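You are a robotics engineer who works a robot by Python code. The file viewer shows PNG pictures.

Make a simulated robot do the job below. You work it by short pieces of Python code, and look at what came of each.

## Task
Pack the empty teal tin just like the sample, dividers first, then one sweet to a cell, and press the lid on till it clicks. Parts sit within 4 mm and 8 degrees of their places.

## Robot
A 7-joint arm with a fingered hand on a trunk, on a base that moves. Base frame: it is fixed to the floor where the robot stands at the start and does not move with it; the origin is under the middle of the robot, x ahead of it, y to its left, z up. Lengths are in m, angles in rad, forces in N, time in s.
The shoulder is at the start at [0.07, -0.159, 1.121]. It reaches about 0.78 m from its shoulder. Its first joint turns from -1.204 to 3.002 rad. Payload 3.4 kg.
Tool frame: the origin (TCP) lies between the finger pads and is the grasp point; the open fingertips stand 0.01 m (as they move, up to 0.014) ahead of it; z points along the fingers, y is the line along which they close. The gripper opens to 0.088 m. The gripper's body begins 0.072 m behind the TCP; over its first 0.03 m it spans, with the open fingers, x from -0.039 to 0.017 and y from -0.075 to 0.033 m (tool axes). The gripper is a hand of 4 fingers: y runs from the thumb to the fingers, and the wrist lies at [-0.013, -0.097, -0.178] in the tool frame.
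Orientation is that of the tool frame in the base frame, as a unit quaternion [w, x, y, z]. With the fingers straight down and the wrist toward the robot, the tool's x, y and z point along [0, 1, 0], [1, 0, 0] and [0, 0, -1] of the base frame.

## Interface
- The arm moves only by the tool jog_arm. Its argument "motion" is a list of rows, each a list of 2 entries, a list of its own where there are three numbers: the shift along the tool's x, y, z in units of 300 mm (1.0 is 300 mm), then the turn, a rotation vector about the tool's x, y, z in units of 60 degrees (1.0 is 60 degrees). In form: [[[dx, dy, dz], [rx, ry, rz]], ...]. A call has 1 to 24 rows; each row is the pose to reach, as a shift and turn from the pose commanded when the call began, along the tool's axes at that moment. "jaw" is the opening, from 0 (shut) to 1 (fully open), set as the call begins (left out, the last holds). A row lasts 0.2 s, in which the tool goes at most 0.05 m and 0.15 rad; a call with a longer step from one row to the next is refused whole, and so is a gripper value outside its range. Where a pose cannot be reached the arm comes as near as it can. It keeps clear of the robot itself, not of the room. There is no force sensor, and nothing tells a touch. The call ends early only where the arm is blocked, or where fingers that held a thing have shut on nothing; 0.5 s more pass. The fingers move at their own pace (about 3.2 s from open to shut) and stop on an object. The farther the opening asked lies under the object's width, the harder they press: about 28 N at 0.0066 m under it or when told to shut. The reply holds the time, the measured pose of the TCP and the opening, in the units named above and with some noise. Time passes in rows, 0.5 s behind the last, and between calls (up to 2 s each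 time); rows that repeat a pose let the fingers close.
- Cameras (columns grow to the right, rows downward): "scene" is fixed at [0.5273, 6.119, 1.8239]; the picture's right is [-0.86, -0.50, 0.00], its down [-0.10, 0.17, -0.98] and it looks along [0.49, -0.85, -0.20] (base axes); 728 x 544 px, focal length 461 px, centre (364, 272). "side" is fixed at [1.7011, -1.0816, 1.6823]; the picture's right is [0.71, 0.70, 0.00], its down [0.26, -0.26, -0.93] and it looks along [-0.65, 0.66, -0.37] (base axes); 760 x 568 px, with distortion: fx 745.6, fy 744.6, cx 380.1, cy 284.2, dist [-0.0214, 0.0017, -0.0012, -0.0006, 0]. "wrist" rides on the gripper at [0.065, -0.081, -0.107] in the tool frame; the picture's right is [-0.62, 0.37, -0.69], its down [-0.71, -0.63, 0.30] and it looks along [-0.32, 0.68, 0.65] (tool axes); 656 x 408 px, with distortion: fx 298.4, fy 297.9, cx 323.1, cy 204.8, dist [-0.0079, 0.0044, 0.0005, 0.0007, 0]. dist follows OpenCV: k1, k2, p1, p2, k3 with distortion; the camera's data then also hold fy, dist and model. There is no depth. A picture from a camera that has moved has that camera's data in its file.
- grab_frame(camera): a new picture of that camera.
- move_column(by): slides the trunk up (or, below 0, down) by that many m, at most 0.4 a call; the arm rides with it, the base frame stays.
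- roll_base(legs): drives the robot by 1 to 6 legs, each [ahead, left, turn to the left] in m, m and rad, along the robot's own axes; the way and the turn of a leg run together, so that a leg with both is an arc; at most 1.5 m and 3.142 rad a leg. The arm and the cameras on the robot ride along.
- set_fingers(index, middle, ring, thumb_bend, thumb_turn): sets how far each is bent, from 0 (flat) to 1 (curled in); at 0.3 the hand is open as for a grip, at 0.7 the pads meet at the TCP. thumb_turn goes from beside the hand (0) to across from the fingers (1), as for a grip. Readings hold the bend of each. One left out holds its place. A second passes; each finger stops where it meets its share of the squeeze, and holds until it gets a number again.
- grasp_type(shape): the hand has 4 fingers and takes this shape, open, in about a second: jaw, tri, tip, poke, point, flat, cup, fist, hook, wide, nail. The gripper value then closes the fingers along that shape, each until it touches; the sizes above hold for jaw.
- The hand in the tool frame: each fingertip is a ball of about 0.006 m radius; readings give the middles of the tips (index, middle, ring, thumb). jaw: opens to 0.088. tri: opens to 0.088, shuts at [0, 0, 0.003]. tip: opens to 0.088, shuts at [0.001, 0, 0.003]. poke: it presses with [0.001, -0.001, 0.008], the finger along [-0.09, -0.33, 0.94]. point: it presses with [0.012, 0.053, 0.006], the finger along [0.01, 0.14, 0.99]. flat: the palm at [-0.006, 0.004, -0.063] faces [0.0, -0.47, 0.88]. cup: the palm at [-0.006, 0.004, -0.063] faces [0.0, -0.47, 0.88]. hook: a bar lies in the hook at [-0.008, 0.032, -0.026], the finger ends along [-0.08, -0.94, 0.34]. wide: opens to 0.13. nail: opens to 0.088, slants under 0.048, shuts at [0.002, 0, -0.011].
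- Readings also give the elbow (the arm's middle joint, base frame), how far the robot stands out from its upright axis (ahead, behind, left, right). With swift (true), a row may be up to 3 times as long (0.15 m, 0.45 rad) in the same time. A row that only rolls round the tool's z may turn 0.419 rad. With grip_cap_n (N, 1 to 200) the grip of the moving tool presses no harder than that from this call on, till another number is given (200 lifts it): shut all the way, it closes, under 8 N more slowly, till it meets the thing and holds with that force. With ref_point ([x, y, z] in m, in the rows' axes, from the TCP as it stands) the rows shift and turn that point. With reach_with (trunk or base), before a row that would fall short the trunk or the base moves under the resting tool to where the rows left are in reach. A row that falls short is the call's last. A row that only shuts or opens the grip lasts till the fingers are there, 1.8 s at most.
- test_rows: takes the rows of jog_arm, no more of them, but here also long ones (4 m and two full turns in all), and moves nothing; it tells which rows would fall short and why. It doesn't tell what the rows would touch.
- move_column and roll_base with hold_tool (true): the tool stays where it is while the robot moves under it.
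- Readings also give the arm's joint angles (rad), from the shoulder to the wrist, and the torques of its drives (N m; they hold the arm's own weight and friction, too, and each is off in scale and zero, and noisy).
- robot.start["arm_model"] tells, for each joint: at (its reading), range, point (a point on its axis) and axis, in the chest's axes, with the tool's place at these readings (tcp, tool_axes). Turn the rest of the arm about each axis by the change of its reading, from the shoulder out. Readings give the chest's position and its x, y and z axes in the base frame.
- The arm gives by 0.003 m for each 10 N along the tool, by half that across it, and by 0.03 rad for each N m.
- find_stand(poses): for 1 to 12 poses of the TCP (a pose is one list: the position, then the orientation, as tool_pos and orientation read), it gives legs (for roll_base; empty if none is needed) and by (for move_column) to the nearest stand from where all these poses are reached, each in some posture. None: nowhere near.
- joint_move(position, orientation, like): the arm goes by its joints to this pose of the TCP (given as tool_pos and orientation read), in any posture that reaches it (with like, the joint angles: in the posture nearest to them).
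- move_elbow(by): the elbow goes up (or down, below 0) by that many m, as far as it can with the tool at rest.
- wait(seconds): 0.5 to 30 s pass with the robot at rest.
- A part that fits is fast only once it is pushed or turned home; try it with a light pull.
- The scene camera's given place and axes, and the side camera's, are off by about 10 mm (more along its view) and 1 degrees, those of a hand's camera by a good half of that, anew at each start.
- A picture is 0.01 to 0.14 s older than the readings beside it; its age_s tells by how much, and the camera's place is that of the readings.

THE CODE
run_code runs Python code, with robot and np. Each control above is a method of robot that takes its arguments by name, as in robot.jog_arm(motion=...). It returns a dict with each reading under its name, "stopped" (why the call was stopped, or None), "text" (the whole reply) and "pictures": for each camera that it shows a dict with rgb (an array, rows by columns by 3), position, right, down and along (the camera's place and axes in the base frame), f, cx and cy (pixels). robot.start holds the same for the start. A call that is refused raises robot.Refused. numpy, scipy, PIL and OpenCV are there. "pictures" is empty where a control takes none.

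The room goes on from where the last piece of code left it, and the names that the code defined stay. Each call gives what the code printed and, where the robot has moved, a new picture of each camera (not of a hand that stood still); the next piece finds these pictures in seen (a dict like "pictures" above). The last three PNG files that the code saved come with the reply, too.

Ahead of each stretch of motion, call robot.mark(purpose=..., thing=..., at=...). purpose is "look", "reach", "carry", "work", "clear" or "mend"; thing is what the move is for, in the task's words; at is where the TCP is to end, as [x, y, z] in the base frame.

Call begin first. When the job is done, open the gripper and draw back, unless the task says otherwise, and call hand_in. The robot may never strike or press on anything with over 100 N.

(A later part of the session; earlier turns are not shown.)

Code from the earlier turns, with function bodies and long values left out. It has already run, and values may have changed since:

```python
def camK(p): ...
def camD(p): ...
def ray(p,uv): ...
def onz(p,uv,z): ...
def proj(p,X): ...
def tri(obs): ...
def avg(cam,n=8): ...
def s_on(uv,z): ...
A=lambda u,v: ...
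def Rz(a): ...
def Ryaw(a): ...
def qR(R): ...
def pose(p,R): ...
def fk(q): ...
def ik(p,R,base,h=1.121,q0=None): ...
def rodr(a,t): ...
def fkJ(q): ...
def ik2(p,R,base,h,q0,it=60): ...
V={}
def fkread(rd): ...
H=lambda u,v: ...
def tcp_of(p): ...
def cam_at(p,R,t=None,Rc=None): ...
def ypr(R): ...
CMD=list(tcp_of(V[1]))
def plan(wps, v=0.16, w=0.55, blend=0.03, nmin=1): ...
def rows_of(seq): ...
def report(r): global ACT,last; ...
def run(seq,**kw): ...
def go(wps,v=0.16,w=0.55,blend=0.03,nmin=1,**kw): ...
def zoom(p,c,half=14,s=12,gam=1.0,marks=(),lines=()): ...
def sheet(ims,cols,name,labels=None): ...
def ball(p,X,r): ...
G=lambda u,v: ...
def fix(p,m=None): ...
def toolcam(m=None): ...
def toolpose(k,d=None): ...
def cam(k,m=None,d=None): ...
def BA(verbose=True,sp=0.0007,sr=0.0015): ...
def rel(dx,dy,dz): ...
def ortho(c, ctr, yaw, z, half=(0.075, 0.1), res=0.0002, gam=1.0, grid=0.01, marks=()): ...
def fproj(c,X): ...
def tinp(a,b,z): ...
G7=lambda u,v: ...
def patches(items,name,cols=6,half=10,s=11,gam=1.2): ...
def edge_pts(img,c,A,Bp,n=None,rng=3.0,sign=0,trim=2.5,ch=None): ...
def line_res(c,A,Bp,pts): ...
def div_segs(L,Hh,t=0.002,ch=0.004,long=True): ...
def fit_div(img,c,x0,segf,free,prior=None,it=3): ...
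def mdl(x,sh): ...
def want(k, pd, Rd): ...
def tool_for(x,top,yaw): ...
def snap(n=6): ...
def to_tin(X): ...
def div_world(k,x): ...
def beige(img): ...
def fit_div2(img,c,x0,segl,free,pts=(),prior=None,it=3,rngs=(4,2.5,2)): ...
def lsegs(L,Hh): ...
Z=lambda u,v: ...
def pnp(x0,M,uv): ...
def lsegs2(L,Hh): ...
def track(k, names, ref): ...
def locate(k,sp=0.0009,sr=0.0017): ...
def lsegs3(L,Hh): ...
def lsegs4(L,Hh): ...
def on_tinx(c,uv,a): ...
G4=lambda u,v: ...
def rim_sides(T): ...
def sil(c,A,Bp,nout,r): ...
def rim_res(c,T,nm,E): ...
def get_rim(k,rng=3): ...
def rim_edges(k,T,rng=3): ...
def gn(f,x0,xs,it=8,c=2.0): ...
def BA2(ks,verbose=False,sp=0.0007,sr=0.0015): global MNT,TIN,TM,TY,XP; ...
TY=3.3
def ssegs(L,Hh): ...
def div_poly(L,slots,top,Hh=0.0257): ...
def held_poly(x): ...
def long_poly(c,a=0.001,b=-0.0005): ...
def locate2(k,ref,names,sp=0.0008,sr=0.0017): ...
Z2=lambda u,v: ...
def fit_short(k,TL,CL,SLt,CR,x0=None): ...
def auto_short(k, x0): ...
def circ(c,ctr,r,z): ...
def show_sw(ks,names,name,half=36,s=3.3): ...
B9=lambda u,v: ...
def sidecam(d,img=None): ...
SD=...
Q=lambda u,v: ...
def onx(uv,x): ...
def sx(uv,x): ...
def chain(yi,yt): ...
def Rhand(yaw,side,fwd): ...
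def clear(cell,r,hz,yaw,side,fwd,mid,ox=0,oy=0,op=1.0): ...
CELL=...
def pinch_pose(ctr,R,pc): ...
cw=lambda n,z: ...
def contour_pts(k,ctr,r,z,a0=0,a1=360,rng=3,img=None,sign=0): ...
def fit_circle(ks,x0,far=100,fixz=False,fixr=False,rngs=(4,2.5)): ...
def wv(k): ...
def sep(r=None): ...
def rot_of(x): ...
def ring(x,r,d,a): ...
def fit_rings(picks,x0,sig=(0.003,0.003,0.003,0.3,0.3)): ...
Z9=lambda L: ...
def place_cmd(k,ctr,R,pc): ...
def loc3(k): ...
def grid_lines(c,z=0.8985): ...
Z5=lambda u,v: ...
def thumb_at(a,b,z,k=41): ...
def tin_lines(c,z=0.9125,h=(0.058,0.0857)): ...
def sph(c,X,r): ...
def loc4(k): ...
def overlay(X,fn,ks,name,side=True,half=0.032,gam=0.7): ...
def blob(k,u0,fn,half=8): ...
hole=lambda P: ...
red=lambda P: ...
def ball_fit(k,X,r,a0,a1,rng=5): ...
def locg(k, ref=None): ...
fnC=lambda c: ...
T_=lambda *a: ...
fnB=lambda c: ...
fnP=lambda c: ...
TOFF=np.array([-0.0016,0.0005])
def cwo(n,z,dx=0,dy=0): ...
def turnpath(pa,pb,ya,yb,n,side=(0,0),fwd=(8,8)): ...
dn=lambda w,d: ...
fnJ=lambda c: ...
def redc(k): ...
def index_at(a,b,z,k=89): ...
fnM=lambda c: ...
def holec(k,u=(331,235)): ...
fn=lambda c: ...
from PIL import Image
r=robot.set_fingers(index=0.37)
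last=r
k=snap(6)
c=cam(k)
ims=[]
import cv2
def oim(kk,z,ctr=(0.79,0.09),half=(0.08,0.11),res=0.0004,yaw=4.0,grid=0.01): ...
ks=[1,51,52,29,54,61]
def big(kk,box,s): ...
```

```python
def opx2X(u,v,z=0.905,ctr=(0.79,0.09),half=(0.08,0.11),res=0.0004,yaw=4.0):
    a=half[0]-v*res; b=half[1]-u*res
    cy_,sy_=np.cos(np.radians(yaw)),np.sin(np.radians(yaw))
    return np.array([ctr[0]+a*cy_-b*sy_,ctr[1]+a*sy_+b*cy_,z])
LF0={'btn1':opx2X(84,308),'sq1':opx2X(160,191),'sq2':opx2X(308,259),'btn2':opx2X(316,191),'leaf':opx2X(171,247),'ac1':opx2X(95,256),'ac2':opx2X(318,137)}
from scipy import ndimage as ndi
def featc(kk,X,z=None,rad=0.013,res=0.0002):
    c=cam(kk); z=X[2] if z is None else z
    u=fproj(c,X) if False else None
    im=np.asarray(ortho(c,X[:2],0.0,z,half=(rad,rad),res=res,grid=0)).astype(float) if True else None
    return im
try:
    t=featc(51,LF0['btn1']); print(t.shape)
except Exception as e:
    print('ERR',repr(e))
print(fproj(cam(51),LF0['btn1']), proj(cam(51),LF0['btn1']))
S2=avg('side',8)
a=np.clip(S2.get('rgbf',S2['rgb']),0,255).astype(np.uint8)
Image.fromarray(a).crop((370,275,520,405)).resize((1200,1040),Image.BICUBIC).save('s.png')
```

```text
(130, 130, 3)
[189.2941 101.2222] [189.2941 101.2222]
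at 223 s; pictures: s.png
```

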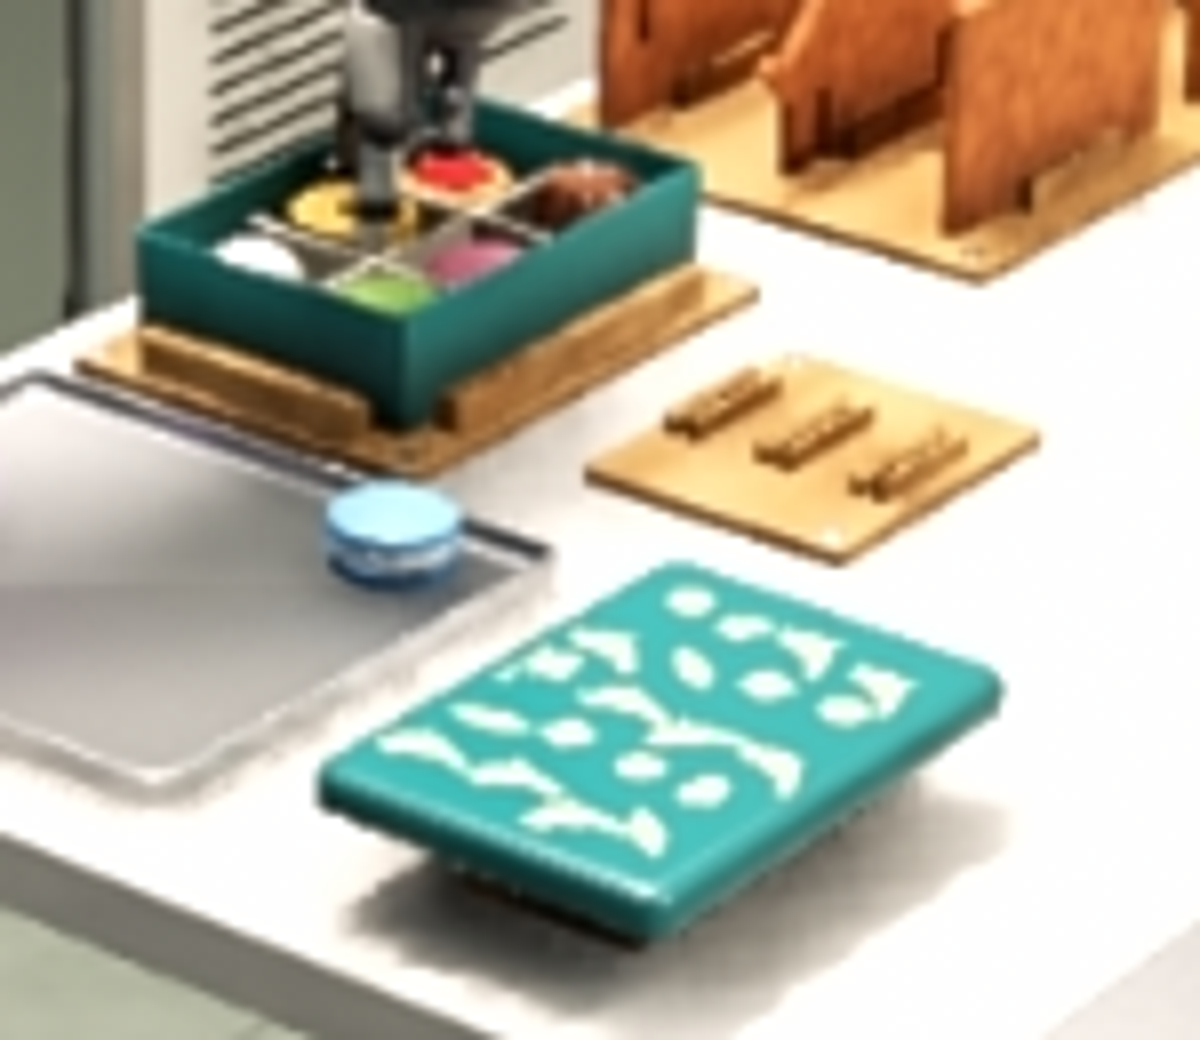

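```python
def featpx(c,X,rad=0.012,res=0.0002):
    im=np.asarray(ortho(c,X[:2],0.0,X[2],half=(rad,rad),res=res,grid=0)).astype(float)
    R_=im[...,0]
    if (im.sum(2)==0).mean()>0.02: return None
    lo,hi=np.percentile(R_,15),np.percentile(R_,97)
    if hi-lo<35: return None
    m=R_>(lo+hi)/2
    m=ndi.binary_fill_holes(m)
    lab,n=ndi.label(m); h=im.shape[0]//2
    # nearest label to centre
    ys,xs=np.nonzero(lab); i=np.argmin((ys-h)**2+(xs-h)**2); L=lab[ys[i],xs[i]]
    ys,xs=np.nonzero(lab==L)
    if ys.min()==0 or xs.min()==0 or ys.max()==im.shape[0]-1 or xs.max()==im.shape[1]-1: return None
    P=np.array([X[0]+rad-(ys.mean())*res, X[1]+rad-(xs.mean())*res, X[2]])
    return proj(c,P)
LF={}
for n,X in LF0.items():
    obs=[];kk_=[]
    for kk in [1,29,34,35,36,51,52,53,54,57,60,61,65]:
        u=featpx(cam(kk),X,rad=0.014 if n=='leaf' else 0.012)
        if u is not None: obs.append((cam(kk),u)); kk_.append(kk)
    t=tri(obs); 
    LF[n]=t[0] if isinstance(t,tuple) else t
    print(n,kk_,t)
def bigg(kk,box,s,g=1.0,lo=0,hi=255):
    a=np.clip((V[kk].get('rgbf',V[kk]['rgb']).astype(float)-lo)/(hi-lo),0,1)**g*255
    return Image.fromarray(a.astype(np.uint8)).crop(box).resize(((box[2]-box[0])*s,(box[3]-box[1])*s),Image.BICUBIC)
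sheet([bigg(36,(200,0,400,135),6,0.6),bigg(52,(110,30,310,165),6,0.6)],1,'s.png')
sheet([bigg(1,(180,80,340,240),6,0.7)],1,'s2.png')
```

```text
btn1 [51, 52, 53, 54, 57, 60, 61, 65] (array([0.7425, 0.1625, 0.9038]), [array([0.7671, 0.8063]), array([1.3192, 0.3728]), array([-1.8503, -1.443 ]), array([ 0.3932, -0.0935]), array([0.7571, 0.3113]), array([-0.2225, -0.0954]), array([-0.7124, -0.1352]), array([-0.4206, -0.4031])])
sq1 [1, 51, 52, 53, 54, 57, 60, 61, 65] (array([0.7907, 0.1361, 0.9042]), [array([0.6355, 0.133 ]), array([-0.2166,  0.8789]), array([0.4891, 0.4787]), array([-2.047 , -1.4459]), array([ 0.4916, -0.0464]), array([0.8547, 0.2701]), array([-0.1694, -0.0573]), array([-0.6361,  0.1575]), array([-0.296 , -0.2018])])
sq2 [35, 36, 51, 52, 53, 60, 61, 65] (array([0.7693, 0.0733, 0.9036]), [array([-1.0876, -0.0933]), array([-1.4737,  1.1989]), array([0.8287, 0.0733]), array([ 1.2521, -0.082 ]), array([-0.3177, -1.3645]), array([ 0.0896, -0.2221]), array([-0.287 ,  0.0761]), array([ 0.1331, -0.2987])])
btn2 [1, 35, 51, 52, 53, 61, 65] (array([0.7946, 0.0732, 0.9045]), [array([0.6283, 0.3807]), array([-2.1023, -1.1361]), array([0.3415, 0.5921]), array([0.9165, 0.2361]), array([-0.7536, -1.2466]), array([-0.1729,  0.4079]), array([0.2831, 0.0379])])
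leaf [51, 52, 53, 54, 57, 60, 61, 65] (array([0.7699, 0.1292, 0.9036]), [array([0.5584, 0.6547]), array([1.0005, 0.3701]), array([-1.3083, -1.3434]), array([ 0.4037, -0.0668]), array([0.7308, 0.2552]), array([-0.2659, -0.1103]), array([-0.7572, -0.0207]), array([-0.3547, -0.3873])])
ac1 [1, 51, 52, 53, 54, 57, 60, 61, 65] (array([0.7638, 0.1602, 0.904 ]), [array([ 0.8734, -0.0537]), array([0.0251, 0.9616]), array([0.5609, 0.4398]), array([-2.4928, -1.5199]), array([ 0.509 , -0.0058]), array([0.8587, 0.4139]), array([-0.2641, -0.024 ]), array([-0.6371,  0.1729]), array([-0.297 , -0.0369])])
ac2 [1, 51, 52, 53, 60, 61, 65] (array([0.8159, 0.0746, 0.9047]), [array([0.2759, 0.0506]), array([-0.1392,  0.536 ]), array([0.5635, 0.1994]), array([-1.1363, -1.3452]), array([0.3312, 0.0649]), array([-0.38  ,  0.4318]), array([ 0.0289, -0.0185])])
at 223 s; pictures: s.png, s2.png
```

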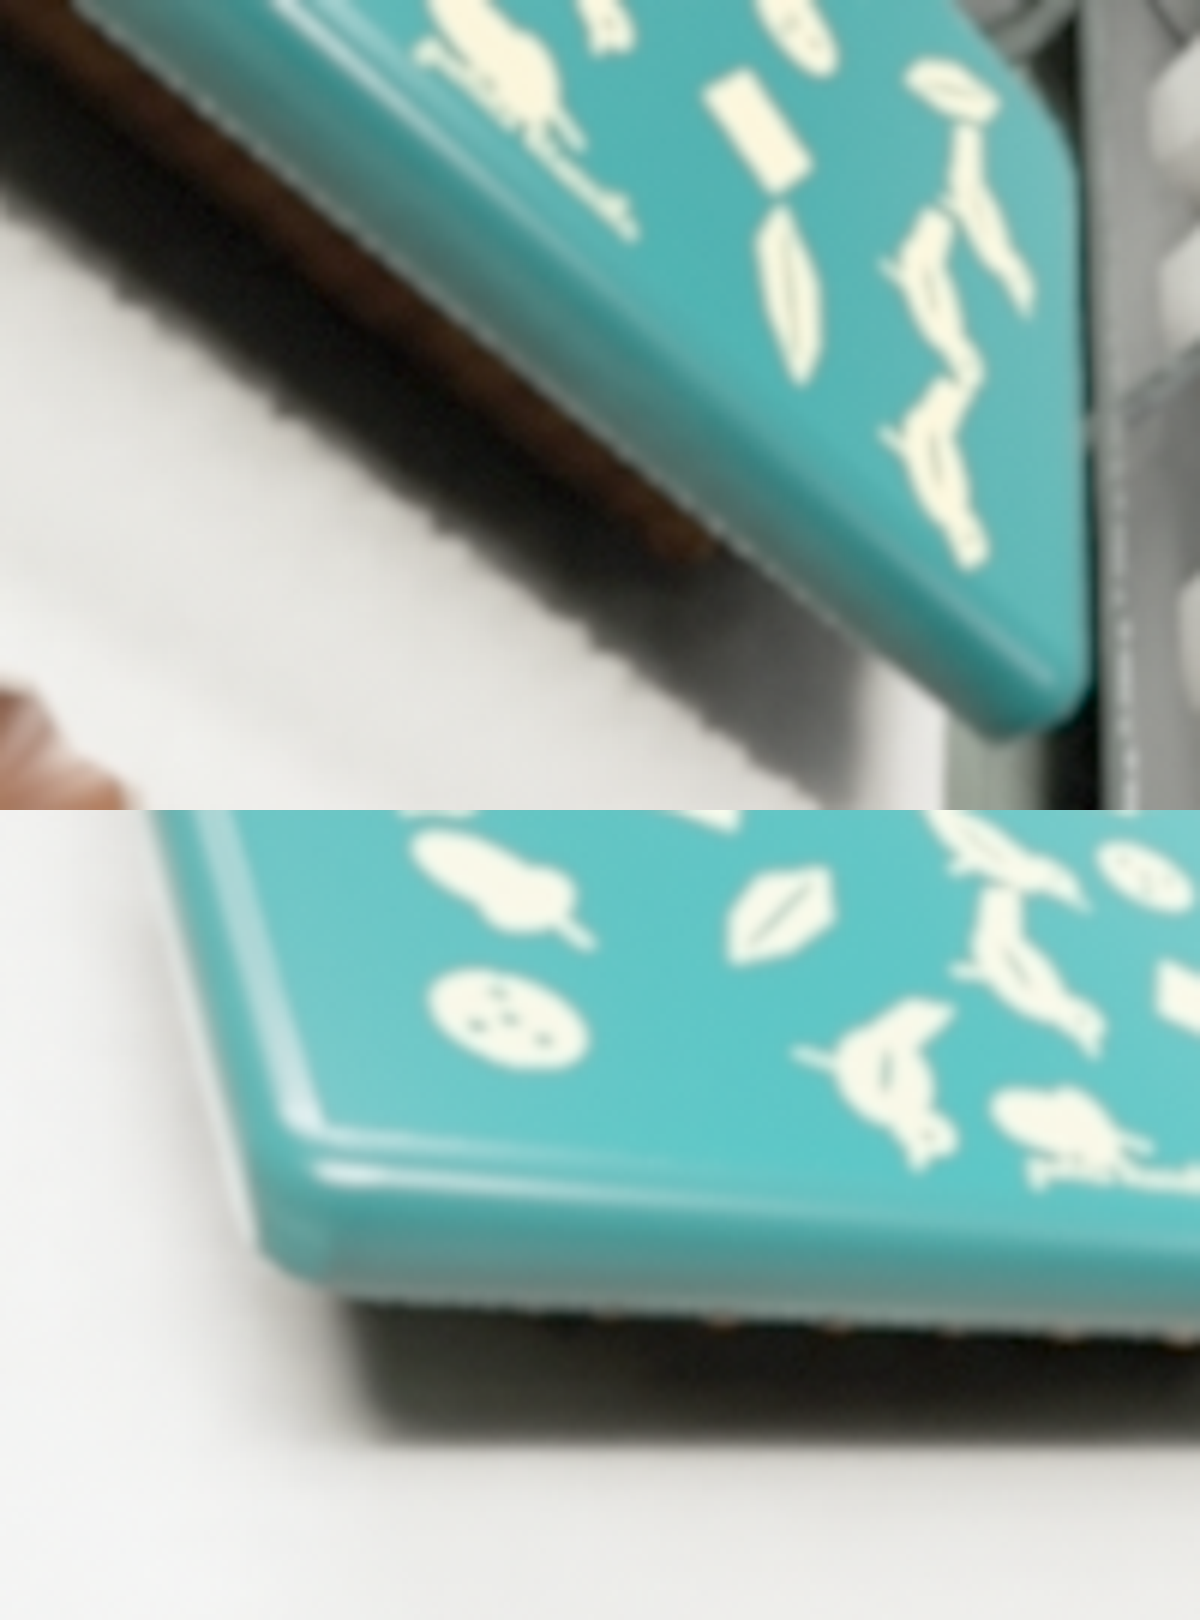

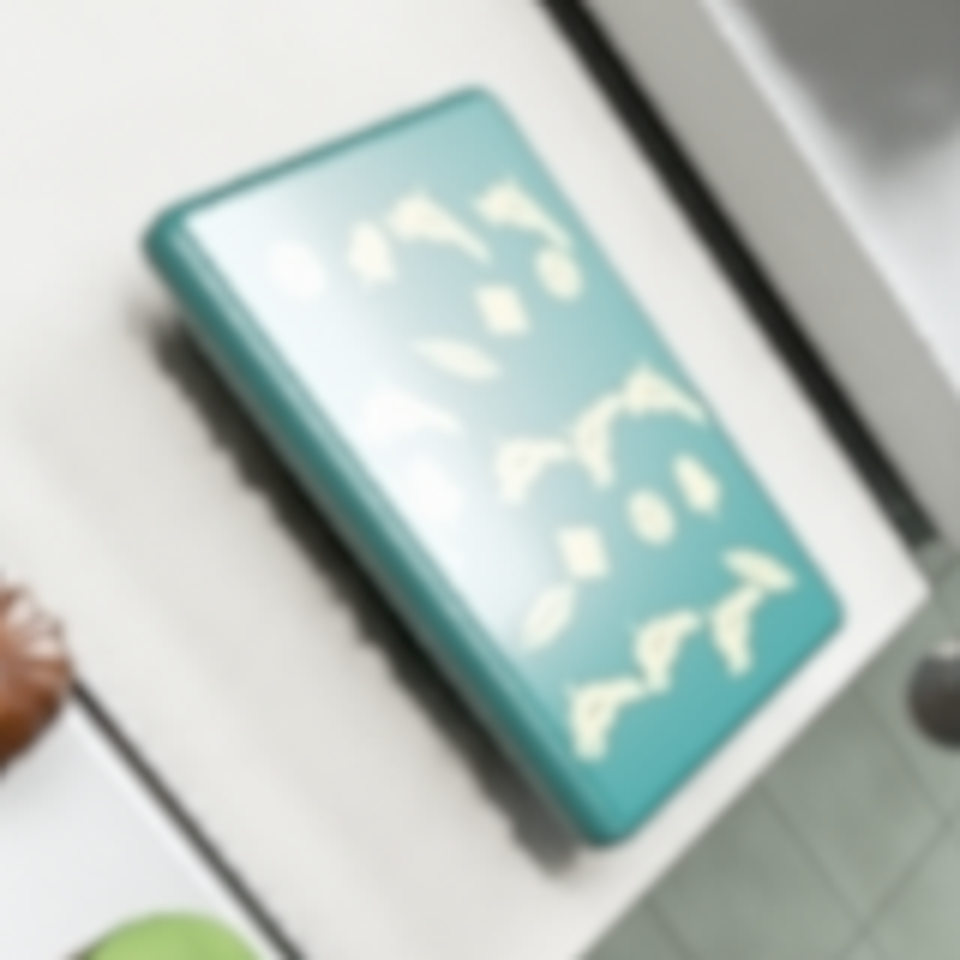

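```python
from scipy.optimize import least_squares
from scipy.spatial import ConvexHull
def lid_pts(hx,hy,th,rt,rc,n=7):
    P=[]
    prof=[(rt*(1-np.sin(a)),-rt*(1-np.cos(a))) for a in np.linspace(0,np.pi/2,n)]+[(0,-th)]
    for ins,z in prof:
        for sx,sy in [(1,1),(-1,1),(-1,-1),(1,-1)]:
            for a in np.linspace(0,np.pi/2,n):
                r_=max(rc-ins,0); e=max(rc,ins)
                P.append([sx*(hx-e+r_*np.cos(a)),sy*(hy-e+r_*np.sin(a)),z])
    return np.array(P)
def projN(c,P):
    d=P-np.array(c['position']); x=d@np.array(c['right']); y=d@np.array(c['down']); z=d@np.array(c['along'])
    x=x/z;y=y/z
    k1,k2,p1,p2,k3=c.get('dist',[0]*5); r2=x*x+y*y; s=1+k1*r2+k2*r2*r2+k3*r2**3
    xd=x*s+2*p1*x*y+p2*(r2+2*x*x); yd=y*s+p1*(r2+2*y*y)+2*p2*x*y
    return np.c_[c['f']*xd+c['cx'],c.get('fy',c['f'])*yd+c['cy']]
print(projN(cam(51),LF0['btn1'][None]),proj(cam(51),LF0['btn1']))
def Rzd(d):
    a=np.radians(d); return np.array([[np.cos(a),-np.sin(a),0],[np.sin(a),np.cos(a),0],[0,0,1]])
def hull_eq(uv): return ConvexHull(uv).equations
def sil_edges(c,uv,rng=4,step=3,mode='R'):
    img=c.get('rgbf',c['rgb']).astype(float)
    H=ConvexHull(uv); vs=uv[H.vertices]; out=[]
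    ctr=vs.mean(0)
    for a,b in zip(vs,np.roll(vs,-1,0)):
        L=np.linalg.norm(b-a)
        if L<0.8: continue
        t=(b-a)/L; nrm=np.array([t[1],-t[0]]); 
        if nrm@((a+b)/2-ctr)<0: nrm=-nrm
        m=max(1,int(L/step))
        for s in (np.arange(m)+0.5)/m:
            p=a+(b-a)*s
            ss=np.arange(-rng,rng+0.01,0.25); q=p+ss[:,None]*nrm
            if q[:,0].min()<1 or q[:,1].min()<1 or q[:,0].max()>img.shape[1]-2 or q[:,1].max()>img.shape[0]-2: continue
            pr=np.stack([ndi.map_coordinates(img[...,j],[q[:,1],q[:,0]],order=1) for j in range(3)],1)
            g=np.linalg.norm(ndi.gaussian_filter1d(pr,2.5,axis=0,order=1,mode='nearest'),axis=1)
            i=np.argmax(g)
            if i<2 or i>len(ss)-3 or g[i]<3: continue
            d=0.5*(g[i-1]-g[i+1])/(g[i-1]-2*g[i]+g[i+1])
            out.append(p+(ss[i]+d*0.25)*nrm)
    return np.array(out)
cs={kk:cam(kk) for kk in [1,29,35,36,51,52,53,54,57,60,61]}
cs['S']=sidecam(SD,S2)
sh={}
for kk,c in cs.items():
    d=[]
    for n,X in LF.items():
        u=featpx(c,np.array([X[0],X[1],0.904]),rad=0.014 if (n=='leaf' or kk=='S') else 0.012)
        if u is not None: d.append(u-projN(c,np.array([[X[0],X[1],0.904]]))[0])
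    sh[kk]=np.median(d,0) if d else None
    print(kk,len(d),sh[kk])
x0=np.array([0.778,0.102,3.5,0.0575,0.0855,0.011,0.004,0.006])
def lidW(x): return lid_pts(*x[3:8])@Rzd(x[2]).T+np.array([x[0],x[1],0.904])
for it in range(3):
    E={kk:sil_edges(c,projN(c,lidW(x0))+sh[kk],rng=4 if it==0 else 2.5) for kk,c in cs.items() if sh[kk] is not None}
    def res(x):
        W=lidW(x); o=[]
        for kk in E:
            eq=hull_eq(projN(cs[kk],W)+sh[kk]); o.append((E[kk]@eq[:,:2].T+eq[:,2]).max(1))
        return np.concatenate(o)
    s=least_squares(res,x0,loss='soft_l1',f_scale=0.3,x_scale=[1e-3,1e-3,1,1e-3,1e-3,1e-3,1e-3,1e-3]); x0=s.x
    print(np.round(x0,4),np.median(np.abs(s.fun)))
LID=x0.copy()
```

```text
[[189.2941 101.2222]] [189.2941 101.2222]
1 4 [-0.5065 -0.209 ]
29 0 None
35 2 [1.623 0.59 ]
36 1 [ 1.0718 -0.7755]
51 7 [-0.14   -1.0247]
52 7 [-0.688  -0.5253]
53 7 [1.4491 1.4502]
54 5 [-0.4726 -0.0114]
57 6 [-0.8781 -0.2749]
60 6 [0.1078 0.101 ]
61 6 [ 0.5329 -0.0492]
S 7 [-0.1657  0.0614]
[0.7803 0.1016 3.3331 0.0596 0.0871 0.0127 0.0039 0.0076] 0.44476456615158355
[0.7806 0.1017 3.2424 0.0598 0.0871 0.0129 0.0038 0.007 ] 0.40455474034649797
[0.7806 0.1017 3.2331 0.0598 0.0871 0.0129 0.0039 0.007 ] 0.40244335197087366
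at 223 s; pictures: none, as the robot has not moved
```

```python
p=CMD[0]+np.array([0,0,0.05])
robot.mark(purpose='clear',thing='ring cake',at=[float(x) for x in p])
seq=[(CMD[0]+np.array([0,0,dz]),CMD[1].copy()) for dz in (0.004,0.011,0.022,0.036,0.05)]
t=plan([(p,CMD[1].copy())]); print(type(t),len(t),t[0])
r=run(seq)
k=snap(6)
c=cam(k)
ortho(c,tinp(*TOFF,0)[:2],TY,0.8985,half=(0.07,0.1),res=0.00015).save('o.png')
print(turnpath(CMD[0],np.array([0.78,0.1,0.96]),-225.5,3,3))
```

```text
<class 'list'> 4 (array([0.4805, 0.3146, 0.9057]), array([[-0.712 , -0.702 ,  0.0122],
       [-0.6886,  0.6947, -0.2079],
       [ 0.1375, -0.1564, -0.9781]]))
stopped None | act [0.482  0.315  0.9502] [134.45  -0.47 -11.82] | act-cmd mm [1.5 0.4 0.7] | w 0.0453 bend [0.32, 0.93, 0.95, 0.64, 1.0]
  q [1.995, 0.48, 0.983, 1.45, 2.536, 1.316, 1.686] tau [13.2, -1.38, 5.06, -3.04, 0.41, 0.24, 0.05] chest [0.0218, 0.2661, 1.1214] 
  tips [[0.0047, 0.0469, 0.0024], [-0.007, -0.0032, -0.0393], [-0.0213, -0.0059, -0.0459], [0.0003, -0.0131, 0.002]]
view 100
[(array([0.5804, 0.2431, 0.953 ]), array([[ 0.51  , -0.8518,  0.1197],
       [-0.8601, -0.5051,  0.071 ],
       [ 0.    , -0.1392, -0.9903]])), (array([0.6802, 0.1715, 0.9565]), array([[ 0.9572,  0.2868, -0.0403],
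       [ 0.2896, -0.9478,  0.1332],
       [ 0.    , -0.1392, -0.9903]])), (array([0.78, 0.1 , 0.96]), array([[-0.0523,  0.9889, -0.139 ],
       [ 0.9986,  0.0518, -0.0073],
       [ 0.    , -0.1392, -0.9903]]))]
at 225 s; pictures: scene, wrist, side, o.png
```

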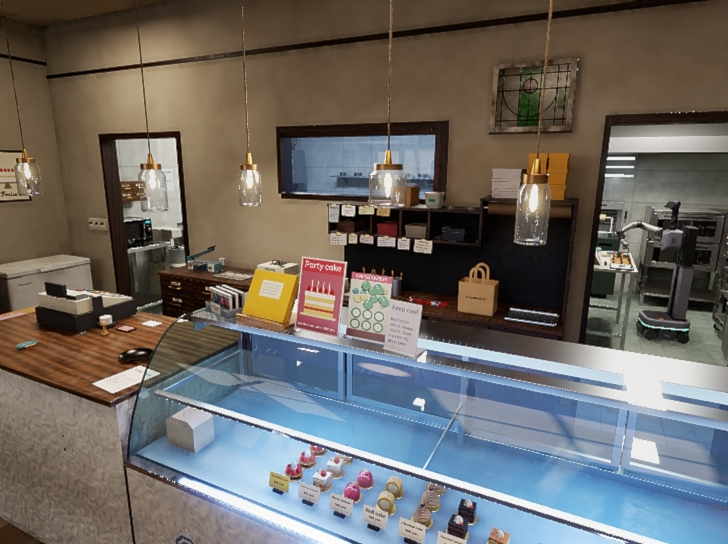

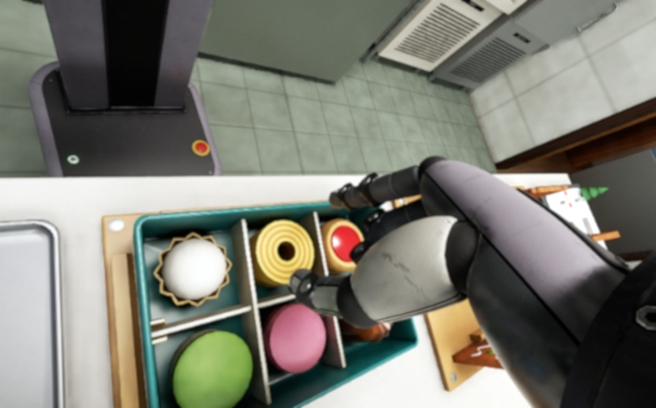

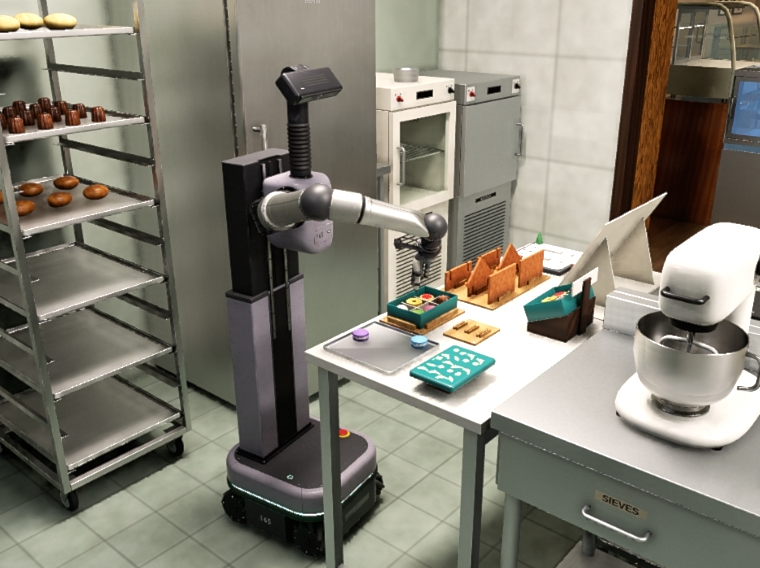

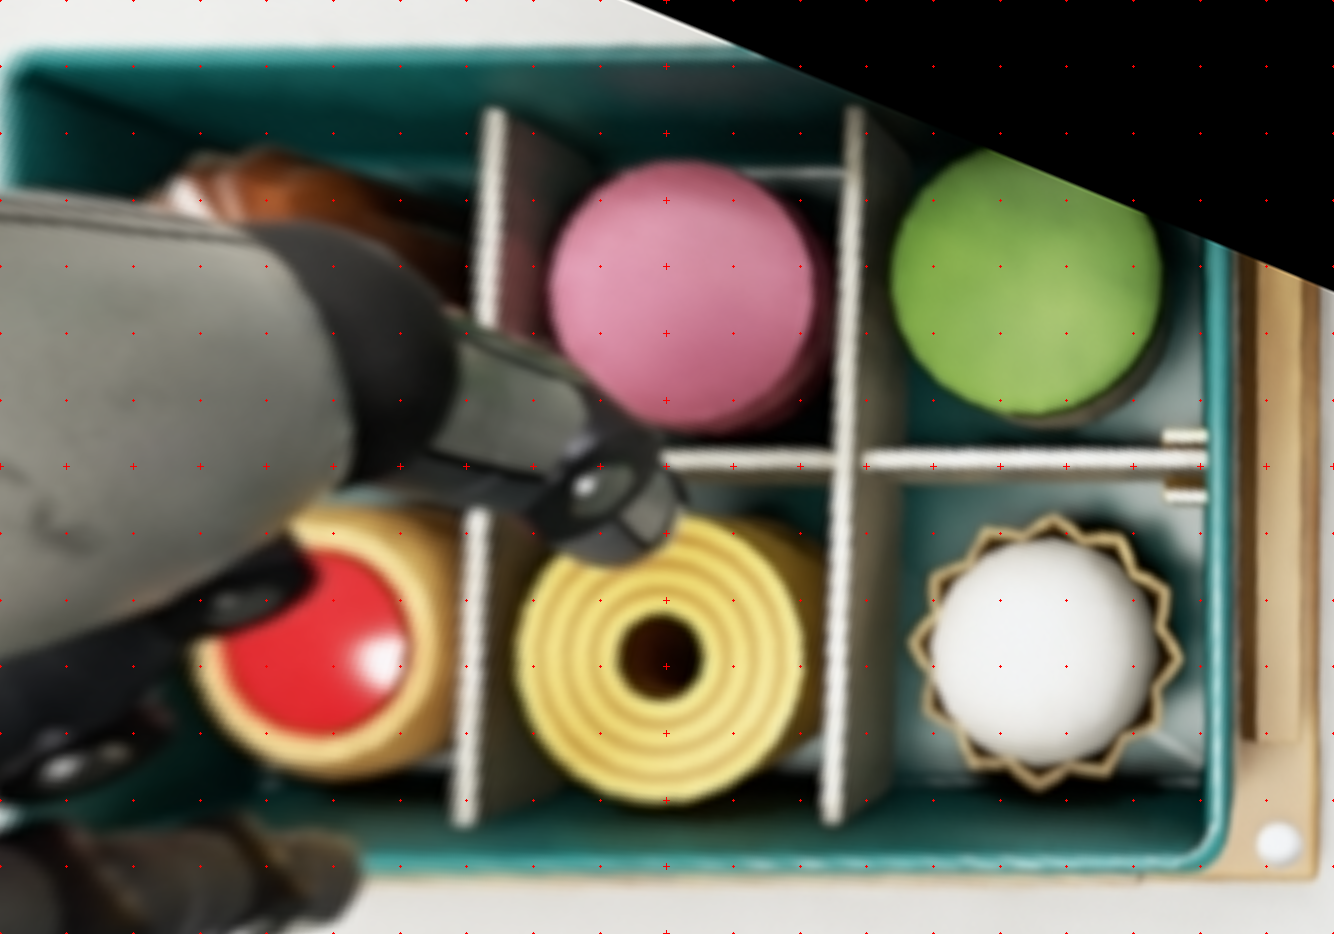

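```python
from scipy.spatial.transform import Rotation as Rot
def quat(R):
    q=Rot.from_matrix(R).as_quat(); return [float(q[3]),float(q[0]),float(q[1]),float(q[2])]
def pose(p,R): return [float(x) for x in p]+quat(R)
Rl=Rhand(3.2,0,0); print(Rl)
pl=np.array([0.7806,0.1017,0.890]); pt=np.array([0.497,0.326,0.90])
for ps in ([pose(pl,Rl)],[pose(pt,Rl)],[pose(pl,Rl),pose(pl+[0,0,0.05],Rl),pose(pt,Rl),pose(pt+[0,0,0.05],Rl)]):
    print(robot.find_stand(poses=ps)['text'][:400])
R2=Rhand(3.2-180,0,0)
for ps in ([pose(pl,R2)],[pose(pt,R2)]):
    print(robot.find_stand(poses=ps)['text'][:400])
seq=turnpath(CMD[0],pl+[0,0,0.06],-225.5,3.2,20,side=(-8,0),fwd=(9,0))+[(pl,Rl)]
print(robot.test_rows(motion=rows_of(seq))['text'])
print([ (j.get('range')) for j in robot.start['arm_model']['joints']] if 'joints' in robot.start['arm_model'] else robot.start['arm_model'])
```

```text
[[-0.0558  0.9984  0.    ]
 [ 0.9984  0.0558  0.    ]
 [ 0.      0.     -1.    ]]
legs: [[0.15, 0.0, 0.0]]
by: 0.0
legs: []
by: -0.1
legs: [[0.15, -0.075, 0.0]]
by: -0.1
legs: [[0.3, -0.075, 0.0]]
by: 0.0
legs: [[0.075, 0.0, 0.0]]
by: 0.0
would fall short: row 16 (row 16: the arm is stretched; short by 0.017 m and 5.393 rad; another posture of the arm reaches the last pose; with reach_with the robot looks for a place from which the rows are in reach)
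fingertips at the last pose, as now bent (base frame): [[0.827, 0.111, 0.888], [0.778, 0.096, 0.929], [0.776, 0.082, 0.936], [0.768, 0.102, 0.888]]
{'at': [2.53719, 1.41756, 1.07495, 1.7942, 1.57813, 1.38614, -2.77804], 'range': [[-1.15192, 2.96706], [-0.40143, 2.56563], [-2.56563, 2.56563], [0.03491, 2.51327], [-2.86234, 2.86234], [-2.00713, 2.00713], [-3.00197, 3.00197]], 'point': [[0.0698, -0.0902, 0.0005], [0.0698, -0.1568, 0.0006], [0.077, -0.2397, 0.0113], [0.1193, -0.4293, 0.0489], [0.2063, -0.4232, 0.0932], [0.3741, -0.3535, 0.1738], [0.4072, -0.3536, 0.1299]], 'axis': [[0.0, -1.0, 0.0018], [0.8229, -0.001, -0.5681], [0.0867, -0.9881, 0.1273], [-0.4567, 0.0742, 0.8865], [0.8442, 0.3506, 0.4055], [-0.2841, 0.9341, -0.2162], [0.6019, -0.0018, -0.7986]], 'slides': [False, False, False, False, False, False, False], 'tcp': [0.471, -0.3413, -0.004], 'tool_axes': [[-0.0001, 1.0, -0.0023], [1.0, 0.0001, 0.0001], [0.0001, -0.0023, -1.0]]}
at 225 s; pictures: scene, wrist, side
```

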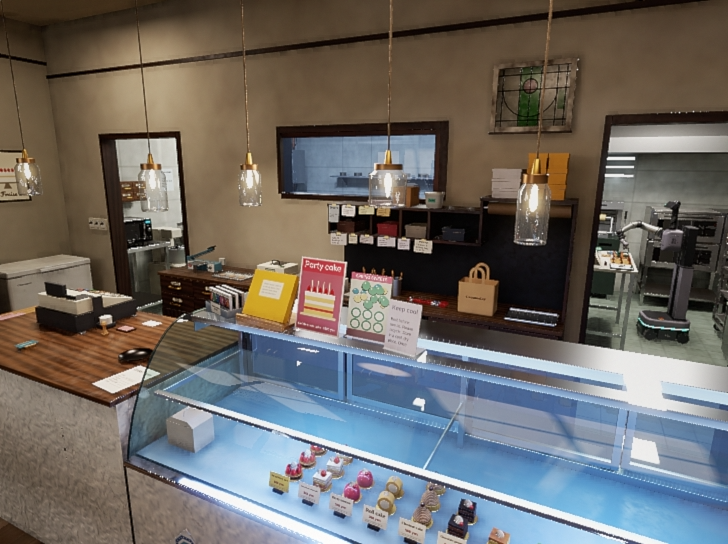

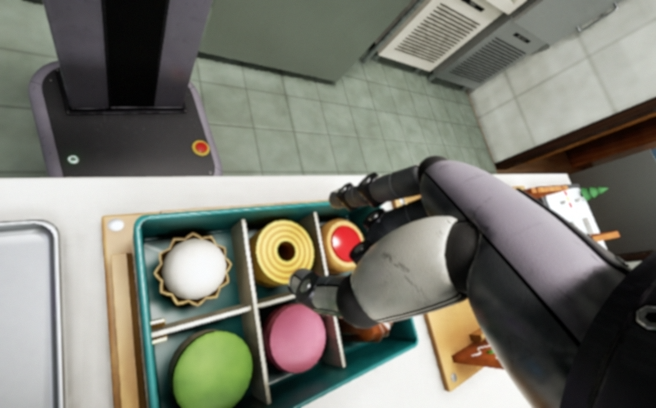

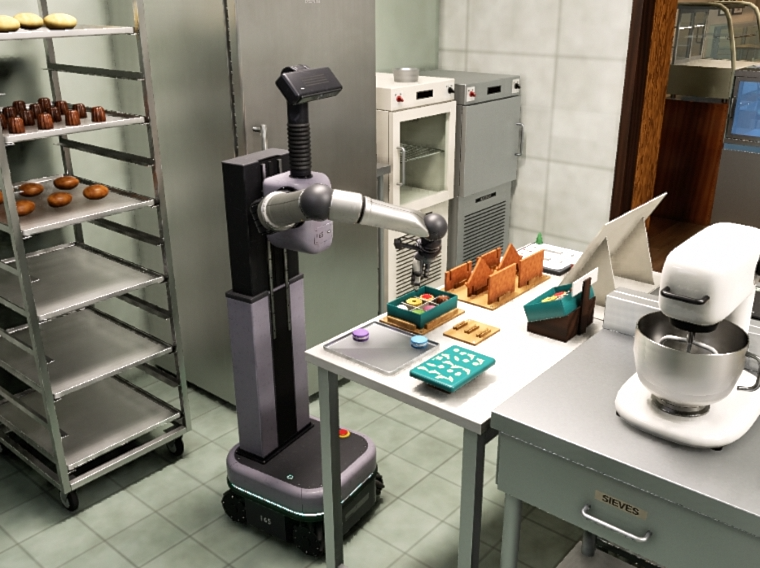

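```python
AM=robot.start['arm_model']
AT=np.array(AM['at']);RG=np.array(AM['range']);PT=np.array(AM['point']);AX=np.array(AM['axis']);AX=AX/np.linalg.norm(AX,axis=1)[:,None]
def fk3(q):
    R=np.eye(3);t=np.zeros(3);ps=[];axs=[]
    for i in range(7):
        ps.append(R@PT[i]+t);axs.append(R@AX[i])
        Ri=Rot.from_rotvec(AX[i]*(q[i]-AT[i])).as_matrix()
        t=R@(PT[i]-Ri@PT[i])+t;R=R@Ri
    return R@np.array(AM['tcp'])+t,R@np.array(AM['tool_axes']).T,np.array(ps),np.array(axs)
def ik3(p,R,ch,hd,q0,it=80):
    Rc=Rzd(np.degrees(hd)); pc=Rc.T@(p-ch); Rr=Rc.T@R; q=np.array(q0,float)
    for _ in range(it):
        pp,RR,ps,axs=fk3(q)
        e=np.r_[pc-pp,0.2*Rot.from_matrix(Rr@RR.T).as_rotvec()]
        if np.linalg.norm(e)<1e-5: break
        J=np.r_[np.cross(axs,pp-ps).T,0.2*axs.T]
        dq=J.T@np.linalg.solve(J@J.T+1e-4*np.eye(6),e)
        q=np.clip(q+np.clip(dq,-.2,.2),RG[:,0],RG[:,1])
    return q,np.linalg.norm(e)
print([k_ for k_ in last.keys()])
q0=np.array(last['joint angles']) if 'joint angles' in last else np.array(last['joint_angles'])
ch=np.array([0.0218,0.2661,1.1214]);hd=0.205
pp,RR,_,_=fk3(q0); print(Rzd(np.degrees(hd))@pp+ch)
for d in [(0,0,0),(0.04,0,0),(0.075,0,0),(0.1,0,0),(0.075,-0.03,0),(0.075,0,-0.05)]:
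    q=q0.copy(); c_=ch+np.array(d)
    seq=turnpath(CMD[0],pl+[0,0,0.06],-225.5,3.2,30,side=(-8,0),fwd=(9,0))
    em=0
    for p_,R_ in seq: q,e=ik3(p_,R_,c_,hd,q); em=max(em,e)
    print(d,'above lid',q.round(2),round(em,4))
    q,e=ik3(pl,Rl,c_,hd,q); print('   lid',q.round(2),round(e,4))
    for s_ in np.linspace(0,1,12): q,e=ik3(pl*(1-s_)+pt*s_+[0,0,0.05],Rl,c_,hd,q)
    q,e=ik3(pt,Rl,c_,hd,q); print('   tin',q.round(2),round(e,4))
```

```text
['stopped', 'text', 't', 'tool_pos', 'orientation', 'gripper_width', 'shape', 'bend', 'fingertips', 'joint angles', 'joint torques', 'elbow', "joints allow a turn about the tool's z of", 'trunk travel left (down, up)', 'robot x, y, heading', 'stands out', 'chest position', 'chest axes', 'pictures']
[0.482  0.3152 0.9507]
(0, 0, 0) above lid [ 1.7   0.56  1.17  0.58  1.8   0.85 -2.96] 0.0
   lid [ 1.58  0.53  1.18  0.54  1.81  0.74 -2.97] 0.0
   tin [ 2.04  0.54  0.92  2.09  1.03  1.13 -1.27] 0.0
(0.04, 0, 0) above lid [ 1.85  0.77  1.05  1.04  1.63  0.8  -2.67] 0.0
   lid [ 1.74  0.75  1.02  1.02  1.6   0.68 -2.62] 0.0
   tin [ 2.02  0.56  0.97  2.23  0.99  1.24 -1.17] 0.0
(0.075, 0, 0) above lid [ 1.95  0.89  0.97  1.3   1.51  0.8  -2.5 ] 0.0
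   lid [ 1.84  0.87  0.94  1.28  1.44  0.67 -2.42] 0.0
   tin [ 2.02  0.54  0.99  2.34  0.98  1.31 -1.07] 0.0
(0.1, 0, 0) above lid [ 2.02  0.97  0.93  1.46  1.43  0.82 -2.4 ] 0.0
   lid [ 1.91  0.94  0.89  1.44  1.34  0.69 -2.31] 0.0
   tin [ 2.02  0.51  1.    2.41  0.99  1.36 -0.99] 0.0
(0.075, -0.03, 0) above lid [ 1.95  0.83  0.98  1.31  1.47  0.82 -2.41] 0.0
   lid [ 1.84  0.81  0.94  1.3   1.4   0.7  -2.33] 0.0
   tin [ 2.01  0.42  1.02  2.26  1.03  1.31 -1.04] 0.0
(0.075, 0, -0.05) above lid [ 1.99  0.9   1.09  1.28  1.52  0.94 -2.56] 0.0
   lid [ 1.89  0.91  1.05  1.3   1.45  0.81 -2.49] 0.0
   tin [ 2.11  0.6   1.1   2.35  1.15  1.35 -1.18] 0.0
at 225 s; pictures: none, as the robot has not moved
```

```python
c100=cam(100); tp,tR=toolpose(100)
def cam_at(p,R):
    c=dict(c100); M=R@tR.T
    c['position']=p+M@(np.array(c100['position'])-tp)
    for n in ('right','down','along'): c[n]=M@np.array(c100[n])
    return c
poly=np.array([(328,192),(420,157),(470,172),(656,275),(656,408),(530,408),(470,302),(360,327),(288,297),(293,270),(350,268),(362,212)],np.float32)
def visfrac(c,n):
    X=cwo(n,0.9); P=np.array([X+0.022*np.array([np.cos(a),np.sin(a),0]) for a in np.linspace(0,6.28,16)])
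    uv=projN(c,P); 
    return np.mean([(0<u<656 and 0<v<408 and cv2.pointPolygonTest(poly,(float(u),float(v)),False)<0) for u,v in uv])
print(list(CELL))
pa=CMD[0].copy(); pb=pl+[0,0,0.07]
for s_ in (0.15,0.25,0.35,0.45):
    for yw in (-195,-180,-160,-140,-120,-100,-80):
        p_=pa+(pb-pa)*s_+[0,0,0.015]
        c=cam_at(p_,Rhand(yw,-4,5))
        print(s_,yw,[round(visfrac(c,n),1) for n in CELL])
```

```text
['jam', 'baum', 'white', 'canele', 'pink', 'green']
0.15 -195 [np.float64(0.1), np.float64(1.0), np.float64(1.0), np.float64(0.6), np.float64(0.6), np.float64(1.0)]
0.15 -180 [np.float64(0.0), np.float64(0.6), np.float64(1.0), np.float64(0.9), np.float64(0.7), np.float64(1.0)]
0.15 -160 [np.float64(0.7), np.float64(0.3), np.float64(1.0), np.float64(0.5), np.float64(0.9), np.float64(1.0)]
0.15 -140 [np.float64(0.7), np.float64(0.6), np.float64(0.8), np.float64(0.2), np.float64(1.0), np.float64(1.0)]
0.15 -120 [np.float64(0.2), np.float64(1.0), np.float64(0.6), np.float64(0.0), np.float64(1.0), np.float64(1.0)]
0.15 -100 [np.float64(0.0), np.float64(0.8), np.float64(0.4), np.float64(0.0), np.float64(1.0), np.float64(1.0)]
0.15 -80 [np.float64(0.0), np.float64(0.6), np.float64(0.6), np.float64(0.4), np.float64(1.0), np.float64(1.0)]
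0.25 -195 [np.float64(0.0), np.float64(0.4), np.float64(1.0), np.float64(0.1), np.float64(0.3), np.float64(0.9)]
0.25 -180 [np.float64(0.0), np.float64(0.4), np.float64(0.9), np.float64(0.7), np.float64(0.3), np.float64(0.8)]
0.25 -160 [np.float64(0.8), np.float64(0.0), np.float64(1.0), np.float64(0.6), np.float64(0.7), np.float64(0.8)]
0.25 -140 [np.float64(0.5), np.float64(0.6), np.float64(0.3), np.float64(0.0), np.float64(1.0), np.float64(0.8)]
0.25 -120 [np.float64(0.0), np.float64(0.8), np.float64(0.2), np.float64(0.0), np.float64(0.6), np.float64(0.8)]
0.25 -100 [np.float64(0.0), np.float64(0.3), np.float64(0.8), np.float64(0.0), np.float64(0.6), np.float64(0.8)]
0.25 -80 [np.float64(0.0), np.float64(0.0), np.float64(0.9), np.float64(0.0), np.float64(0.6), np.float64(0.9)]
0.35 -195 [np.float64(0.0), np.float64(0.1), np.float64(0.9), np.float64(0.0), np.float64(0.3), np.float64(1.0)]
0.35 -180 [np.float64(0.0), np.float64(0.0), np.float64(0.8), np.float64(0.6), np.float64(0.0), np.float64(0.9)]
0.35 -160 [np.float64(0.9), np.float64(0.0), np.float64(0.4), np.float64(0.8), np.float64(0.6), np.float64(0.4)]
0.35 -140 [np.float64(0.4), np.float64(0.9), np.float64(0.0), np.float64(0.0), np.float64(0.9), np.float64(0.4)]
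0.35 -120 [np.float64(0.0), np.float64(0.4), np.float64(0.6), np.float64(0.0), np.float64(0.3), np.float64(0.8)]
0.35 -100 [np.float64(0.0), np.float64(0.0), np.float64(0.8), np.float64(0.0), np.float64(0.0), np.float64(1.0)]
0.35 -80 [np.float64(0.0), np.float64(0.0), np.float64(0.2), np.float64(0.0), np.float64(0.0), np.float64(0.8)]
0.45 -195 [np.float64(0.0), np.float64(0.1), np.float64(0.8), np.float64(0.0), np.float64(0.0), np.float64(0.8)]
0.45 -180 [np.float64(0.0), np.float64(0.0), np.float64(0.2), np.float64(0.4), np.float64(0.0), np.float64(0.6)]
0.45 -160 [np.float64(1.0), np.float64(0.0), np.float64(0.0), np.float64(1.0), np.float64(0.6), np.float64(0.1)]
0.45 -140 [np.float64(0.3), np.float64(1.0), np.float64(0.2), np.float64(0.0), np.float64(0.8), np.float64(0.5)]
0.45 -120 [np.float64(0.0), np.float64(0.2), np.float64(1.0), np.float64(0.0), np.float64(0.0), np.float64(1.0)]
0.45 -100 [np.float64(0.0), np.float64(0.0), np.float64(0.3), np.float64(0.0), np.float64(0.0), np.float64(0.5)]
0.45 -80 [np.float64(0.0), np.float64(0.0), np.float64(0.0), np.float64(0.0), np.float64(0.0), np.float64(0.1)]
at 225 s; pictures: none, as the robot has not moved
```

```python
for s_,yw in [(0.1,-55),(0.15,-50),(0.1,-50)]:
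    p_=pa+(pb-pa)*s_+[0,0,0.02]; c=cam_at(p_,Rhand(yw,-2,2)); print(s_,yw,[float(round(visfrac(c,n),1)) for n in CELL])
p1=pa+(pb-pa)*0.12+[0,0,0.02]
seq=turnpath(CMD[0],p1,-225.5,-50,24,side=(-8,-2),fwd=(9,2))
prev=CMD[1]; print([round(np.linalg.norm(Rot.from_matrix(a[1].T@b[1]).as_rotvec()),3) for a,b in zip([CMD]+seq[:-1],seq)])
print(robot.test_rows(motion=rows_of(seq))['text'][:200])
```

```text
0.1 -55 [0.4, 0.9, 0.8, 1.0, 1.0, 1.0]
0.15 -50 [0.0, 0.6, 1.0, 0.7, 1.0, 1.0]
0.1 -50 [0.5, 0.9, 0.9, 1.0, 1.0, 1.0]
[np.float64(0.115), np.float64(0.128), np.float64(0.128), np.float64(0.128), np.float64(0.128), np.float64(0.128), np.float64(0.128), np.float64(0.128), np.float64(0.128), np.float64(0.128), np.float64(0.128), np.float64(0.128), np.float64(0.128), np.float64(0.128), np.float64(0.128), np.float64(0.128), np.float64(0.128), np.float64(0.128), np.float64(0.128), np.float64(0.128), np.float64(0.128), np.float64(0.128), np.float64(0.128), np.float64(0.128)]
every row is in reach
fingertips at the last pose, as now bent (base frame): [[0.551, 0.258, 0.967], [0.509, 0.286, 1.01], [0.497, 0.279, 1.017], [0.508, 0.3, 0.97]]
at 225 s; pictures: scene, wrist, side
```

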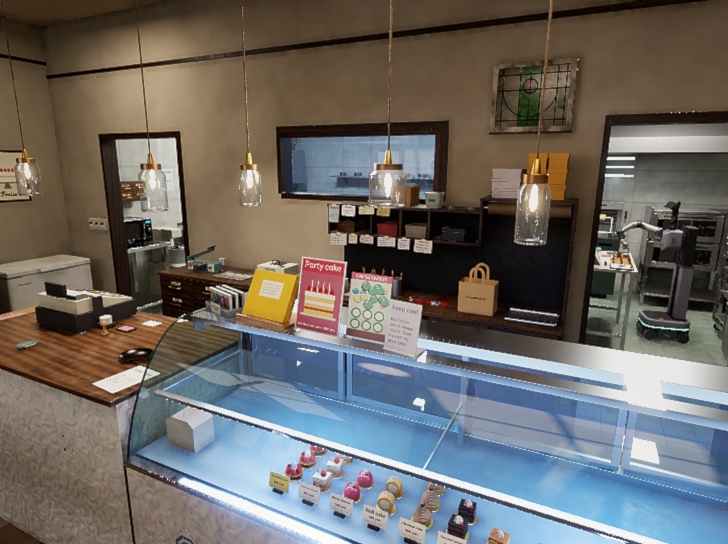

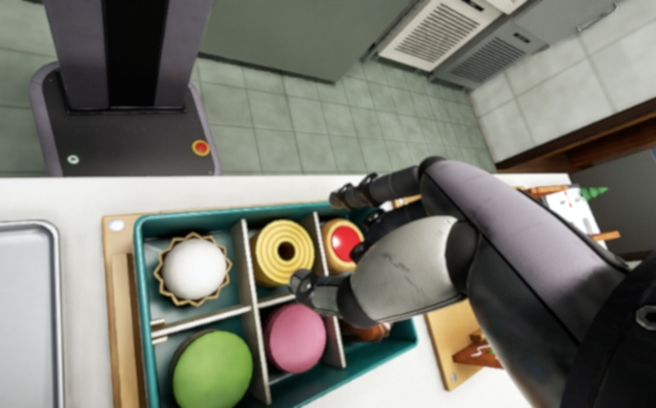

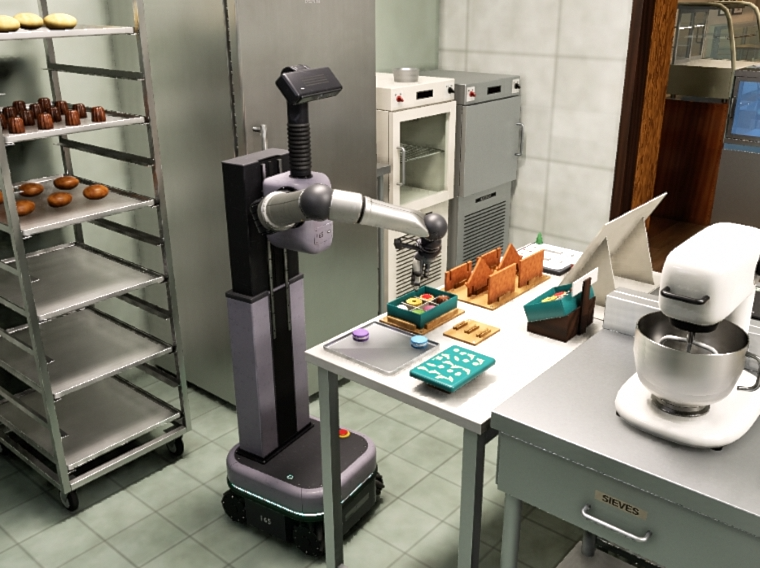

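```python
p1=pa+(pb-pa)*0.08+[0.005,0.006,0.02]
seq=turnpath(CMD[0],p1,-225.5,-55,23,side=(-8,-2),fwd=(9,2))
robot.mark(purpose='reach',thing='lid',at=[0.7806,0.1017,0.892])
r=run(seq)
k=snap(8)
c=cam(k)
ortho(c,tinp(*TOFF,0)[:2],TY,0.8985,half=(0.07,0.1),res=0.00015).save('o.png')
ortho(c,tinp(*TOFF,0)[:2],TY,0.9125,half=(0.07,0.1),res=0.00015).save('o2.png')
```

```text
stopped None | act [0.5088 0.3059 0.9724] [-55.2   -0.35   2.71] | act-cmd mm [-0.7  2.3  2.1] | w 0.0405 bend [0.37, 0.93, 0.95, 0.63, 1.0]
  q [2.155, 0.337, 0.993, 1.787, 1.635, 1.588, -0.693] tau [12.11, 0.35, 4.2, -2.89, -0.34, 0.26, -0.01] chest [0.0215, 0.2662, 1.1217] 
  tips [[0.0048, 0.0422, 0.0028], [-0.007, -0.0032, -0.0393], [-0.0213, -0.0059, -0.0459], [0.0003, -0.0131, 0.002]]
view 101
Traceback (most recent call last):
  File "code155", line 6, in <module>
    c=cam(k)
  File "code18", line 8, in cam
    c=cam_at(t,R,cT+m[:3],Rot.from_rotvec(m[3:]).as_matrix()@cR);c['rgb']=V[k]['rgb'];c['rgbf']=V[k]['rgbf'];return c
TypeError: cam_at() takes 2 positional arguments but 4 were given
at 230 s; pictures: scene, wrist, side
```

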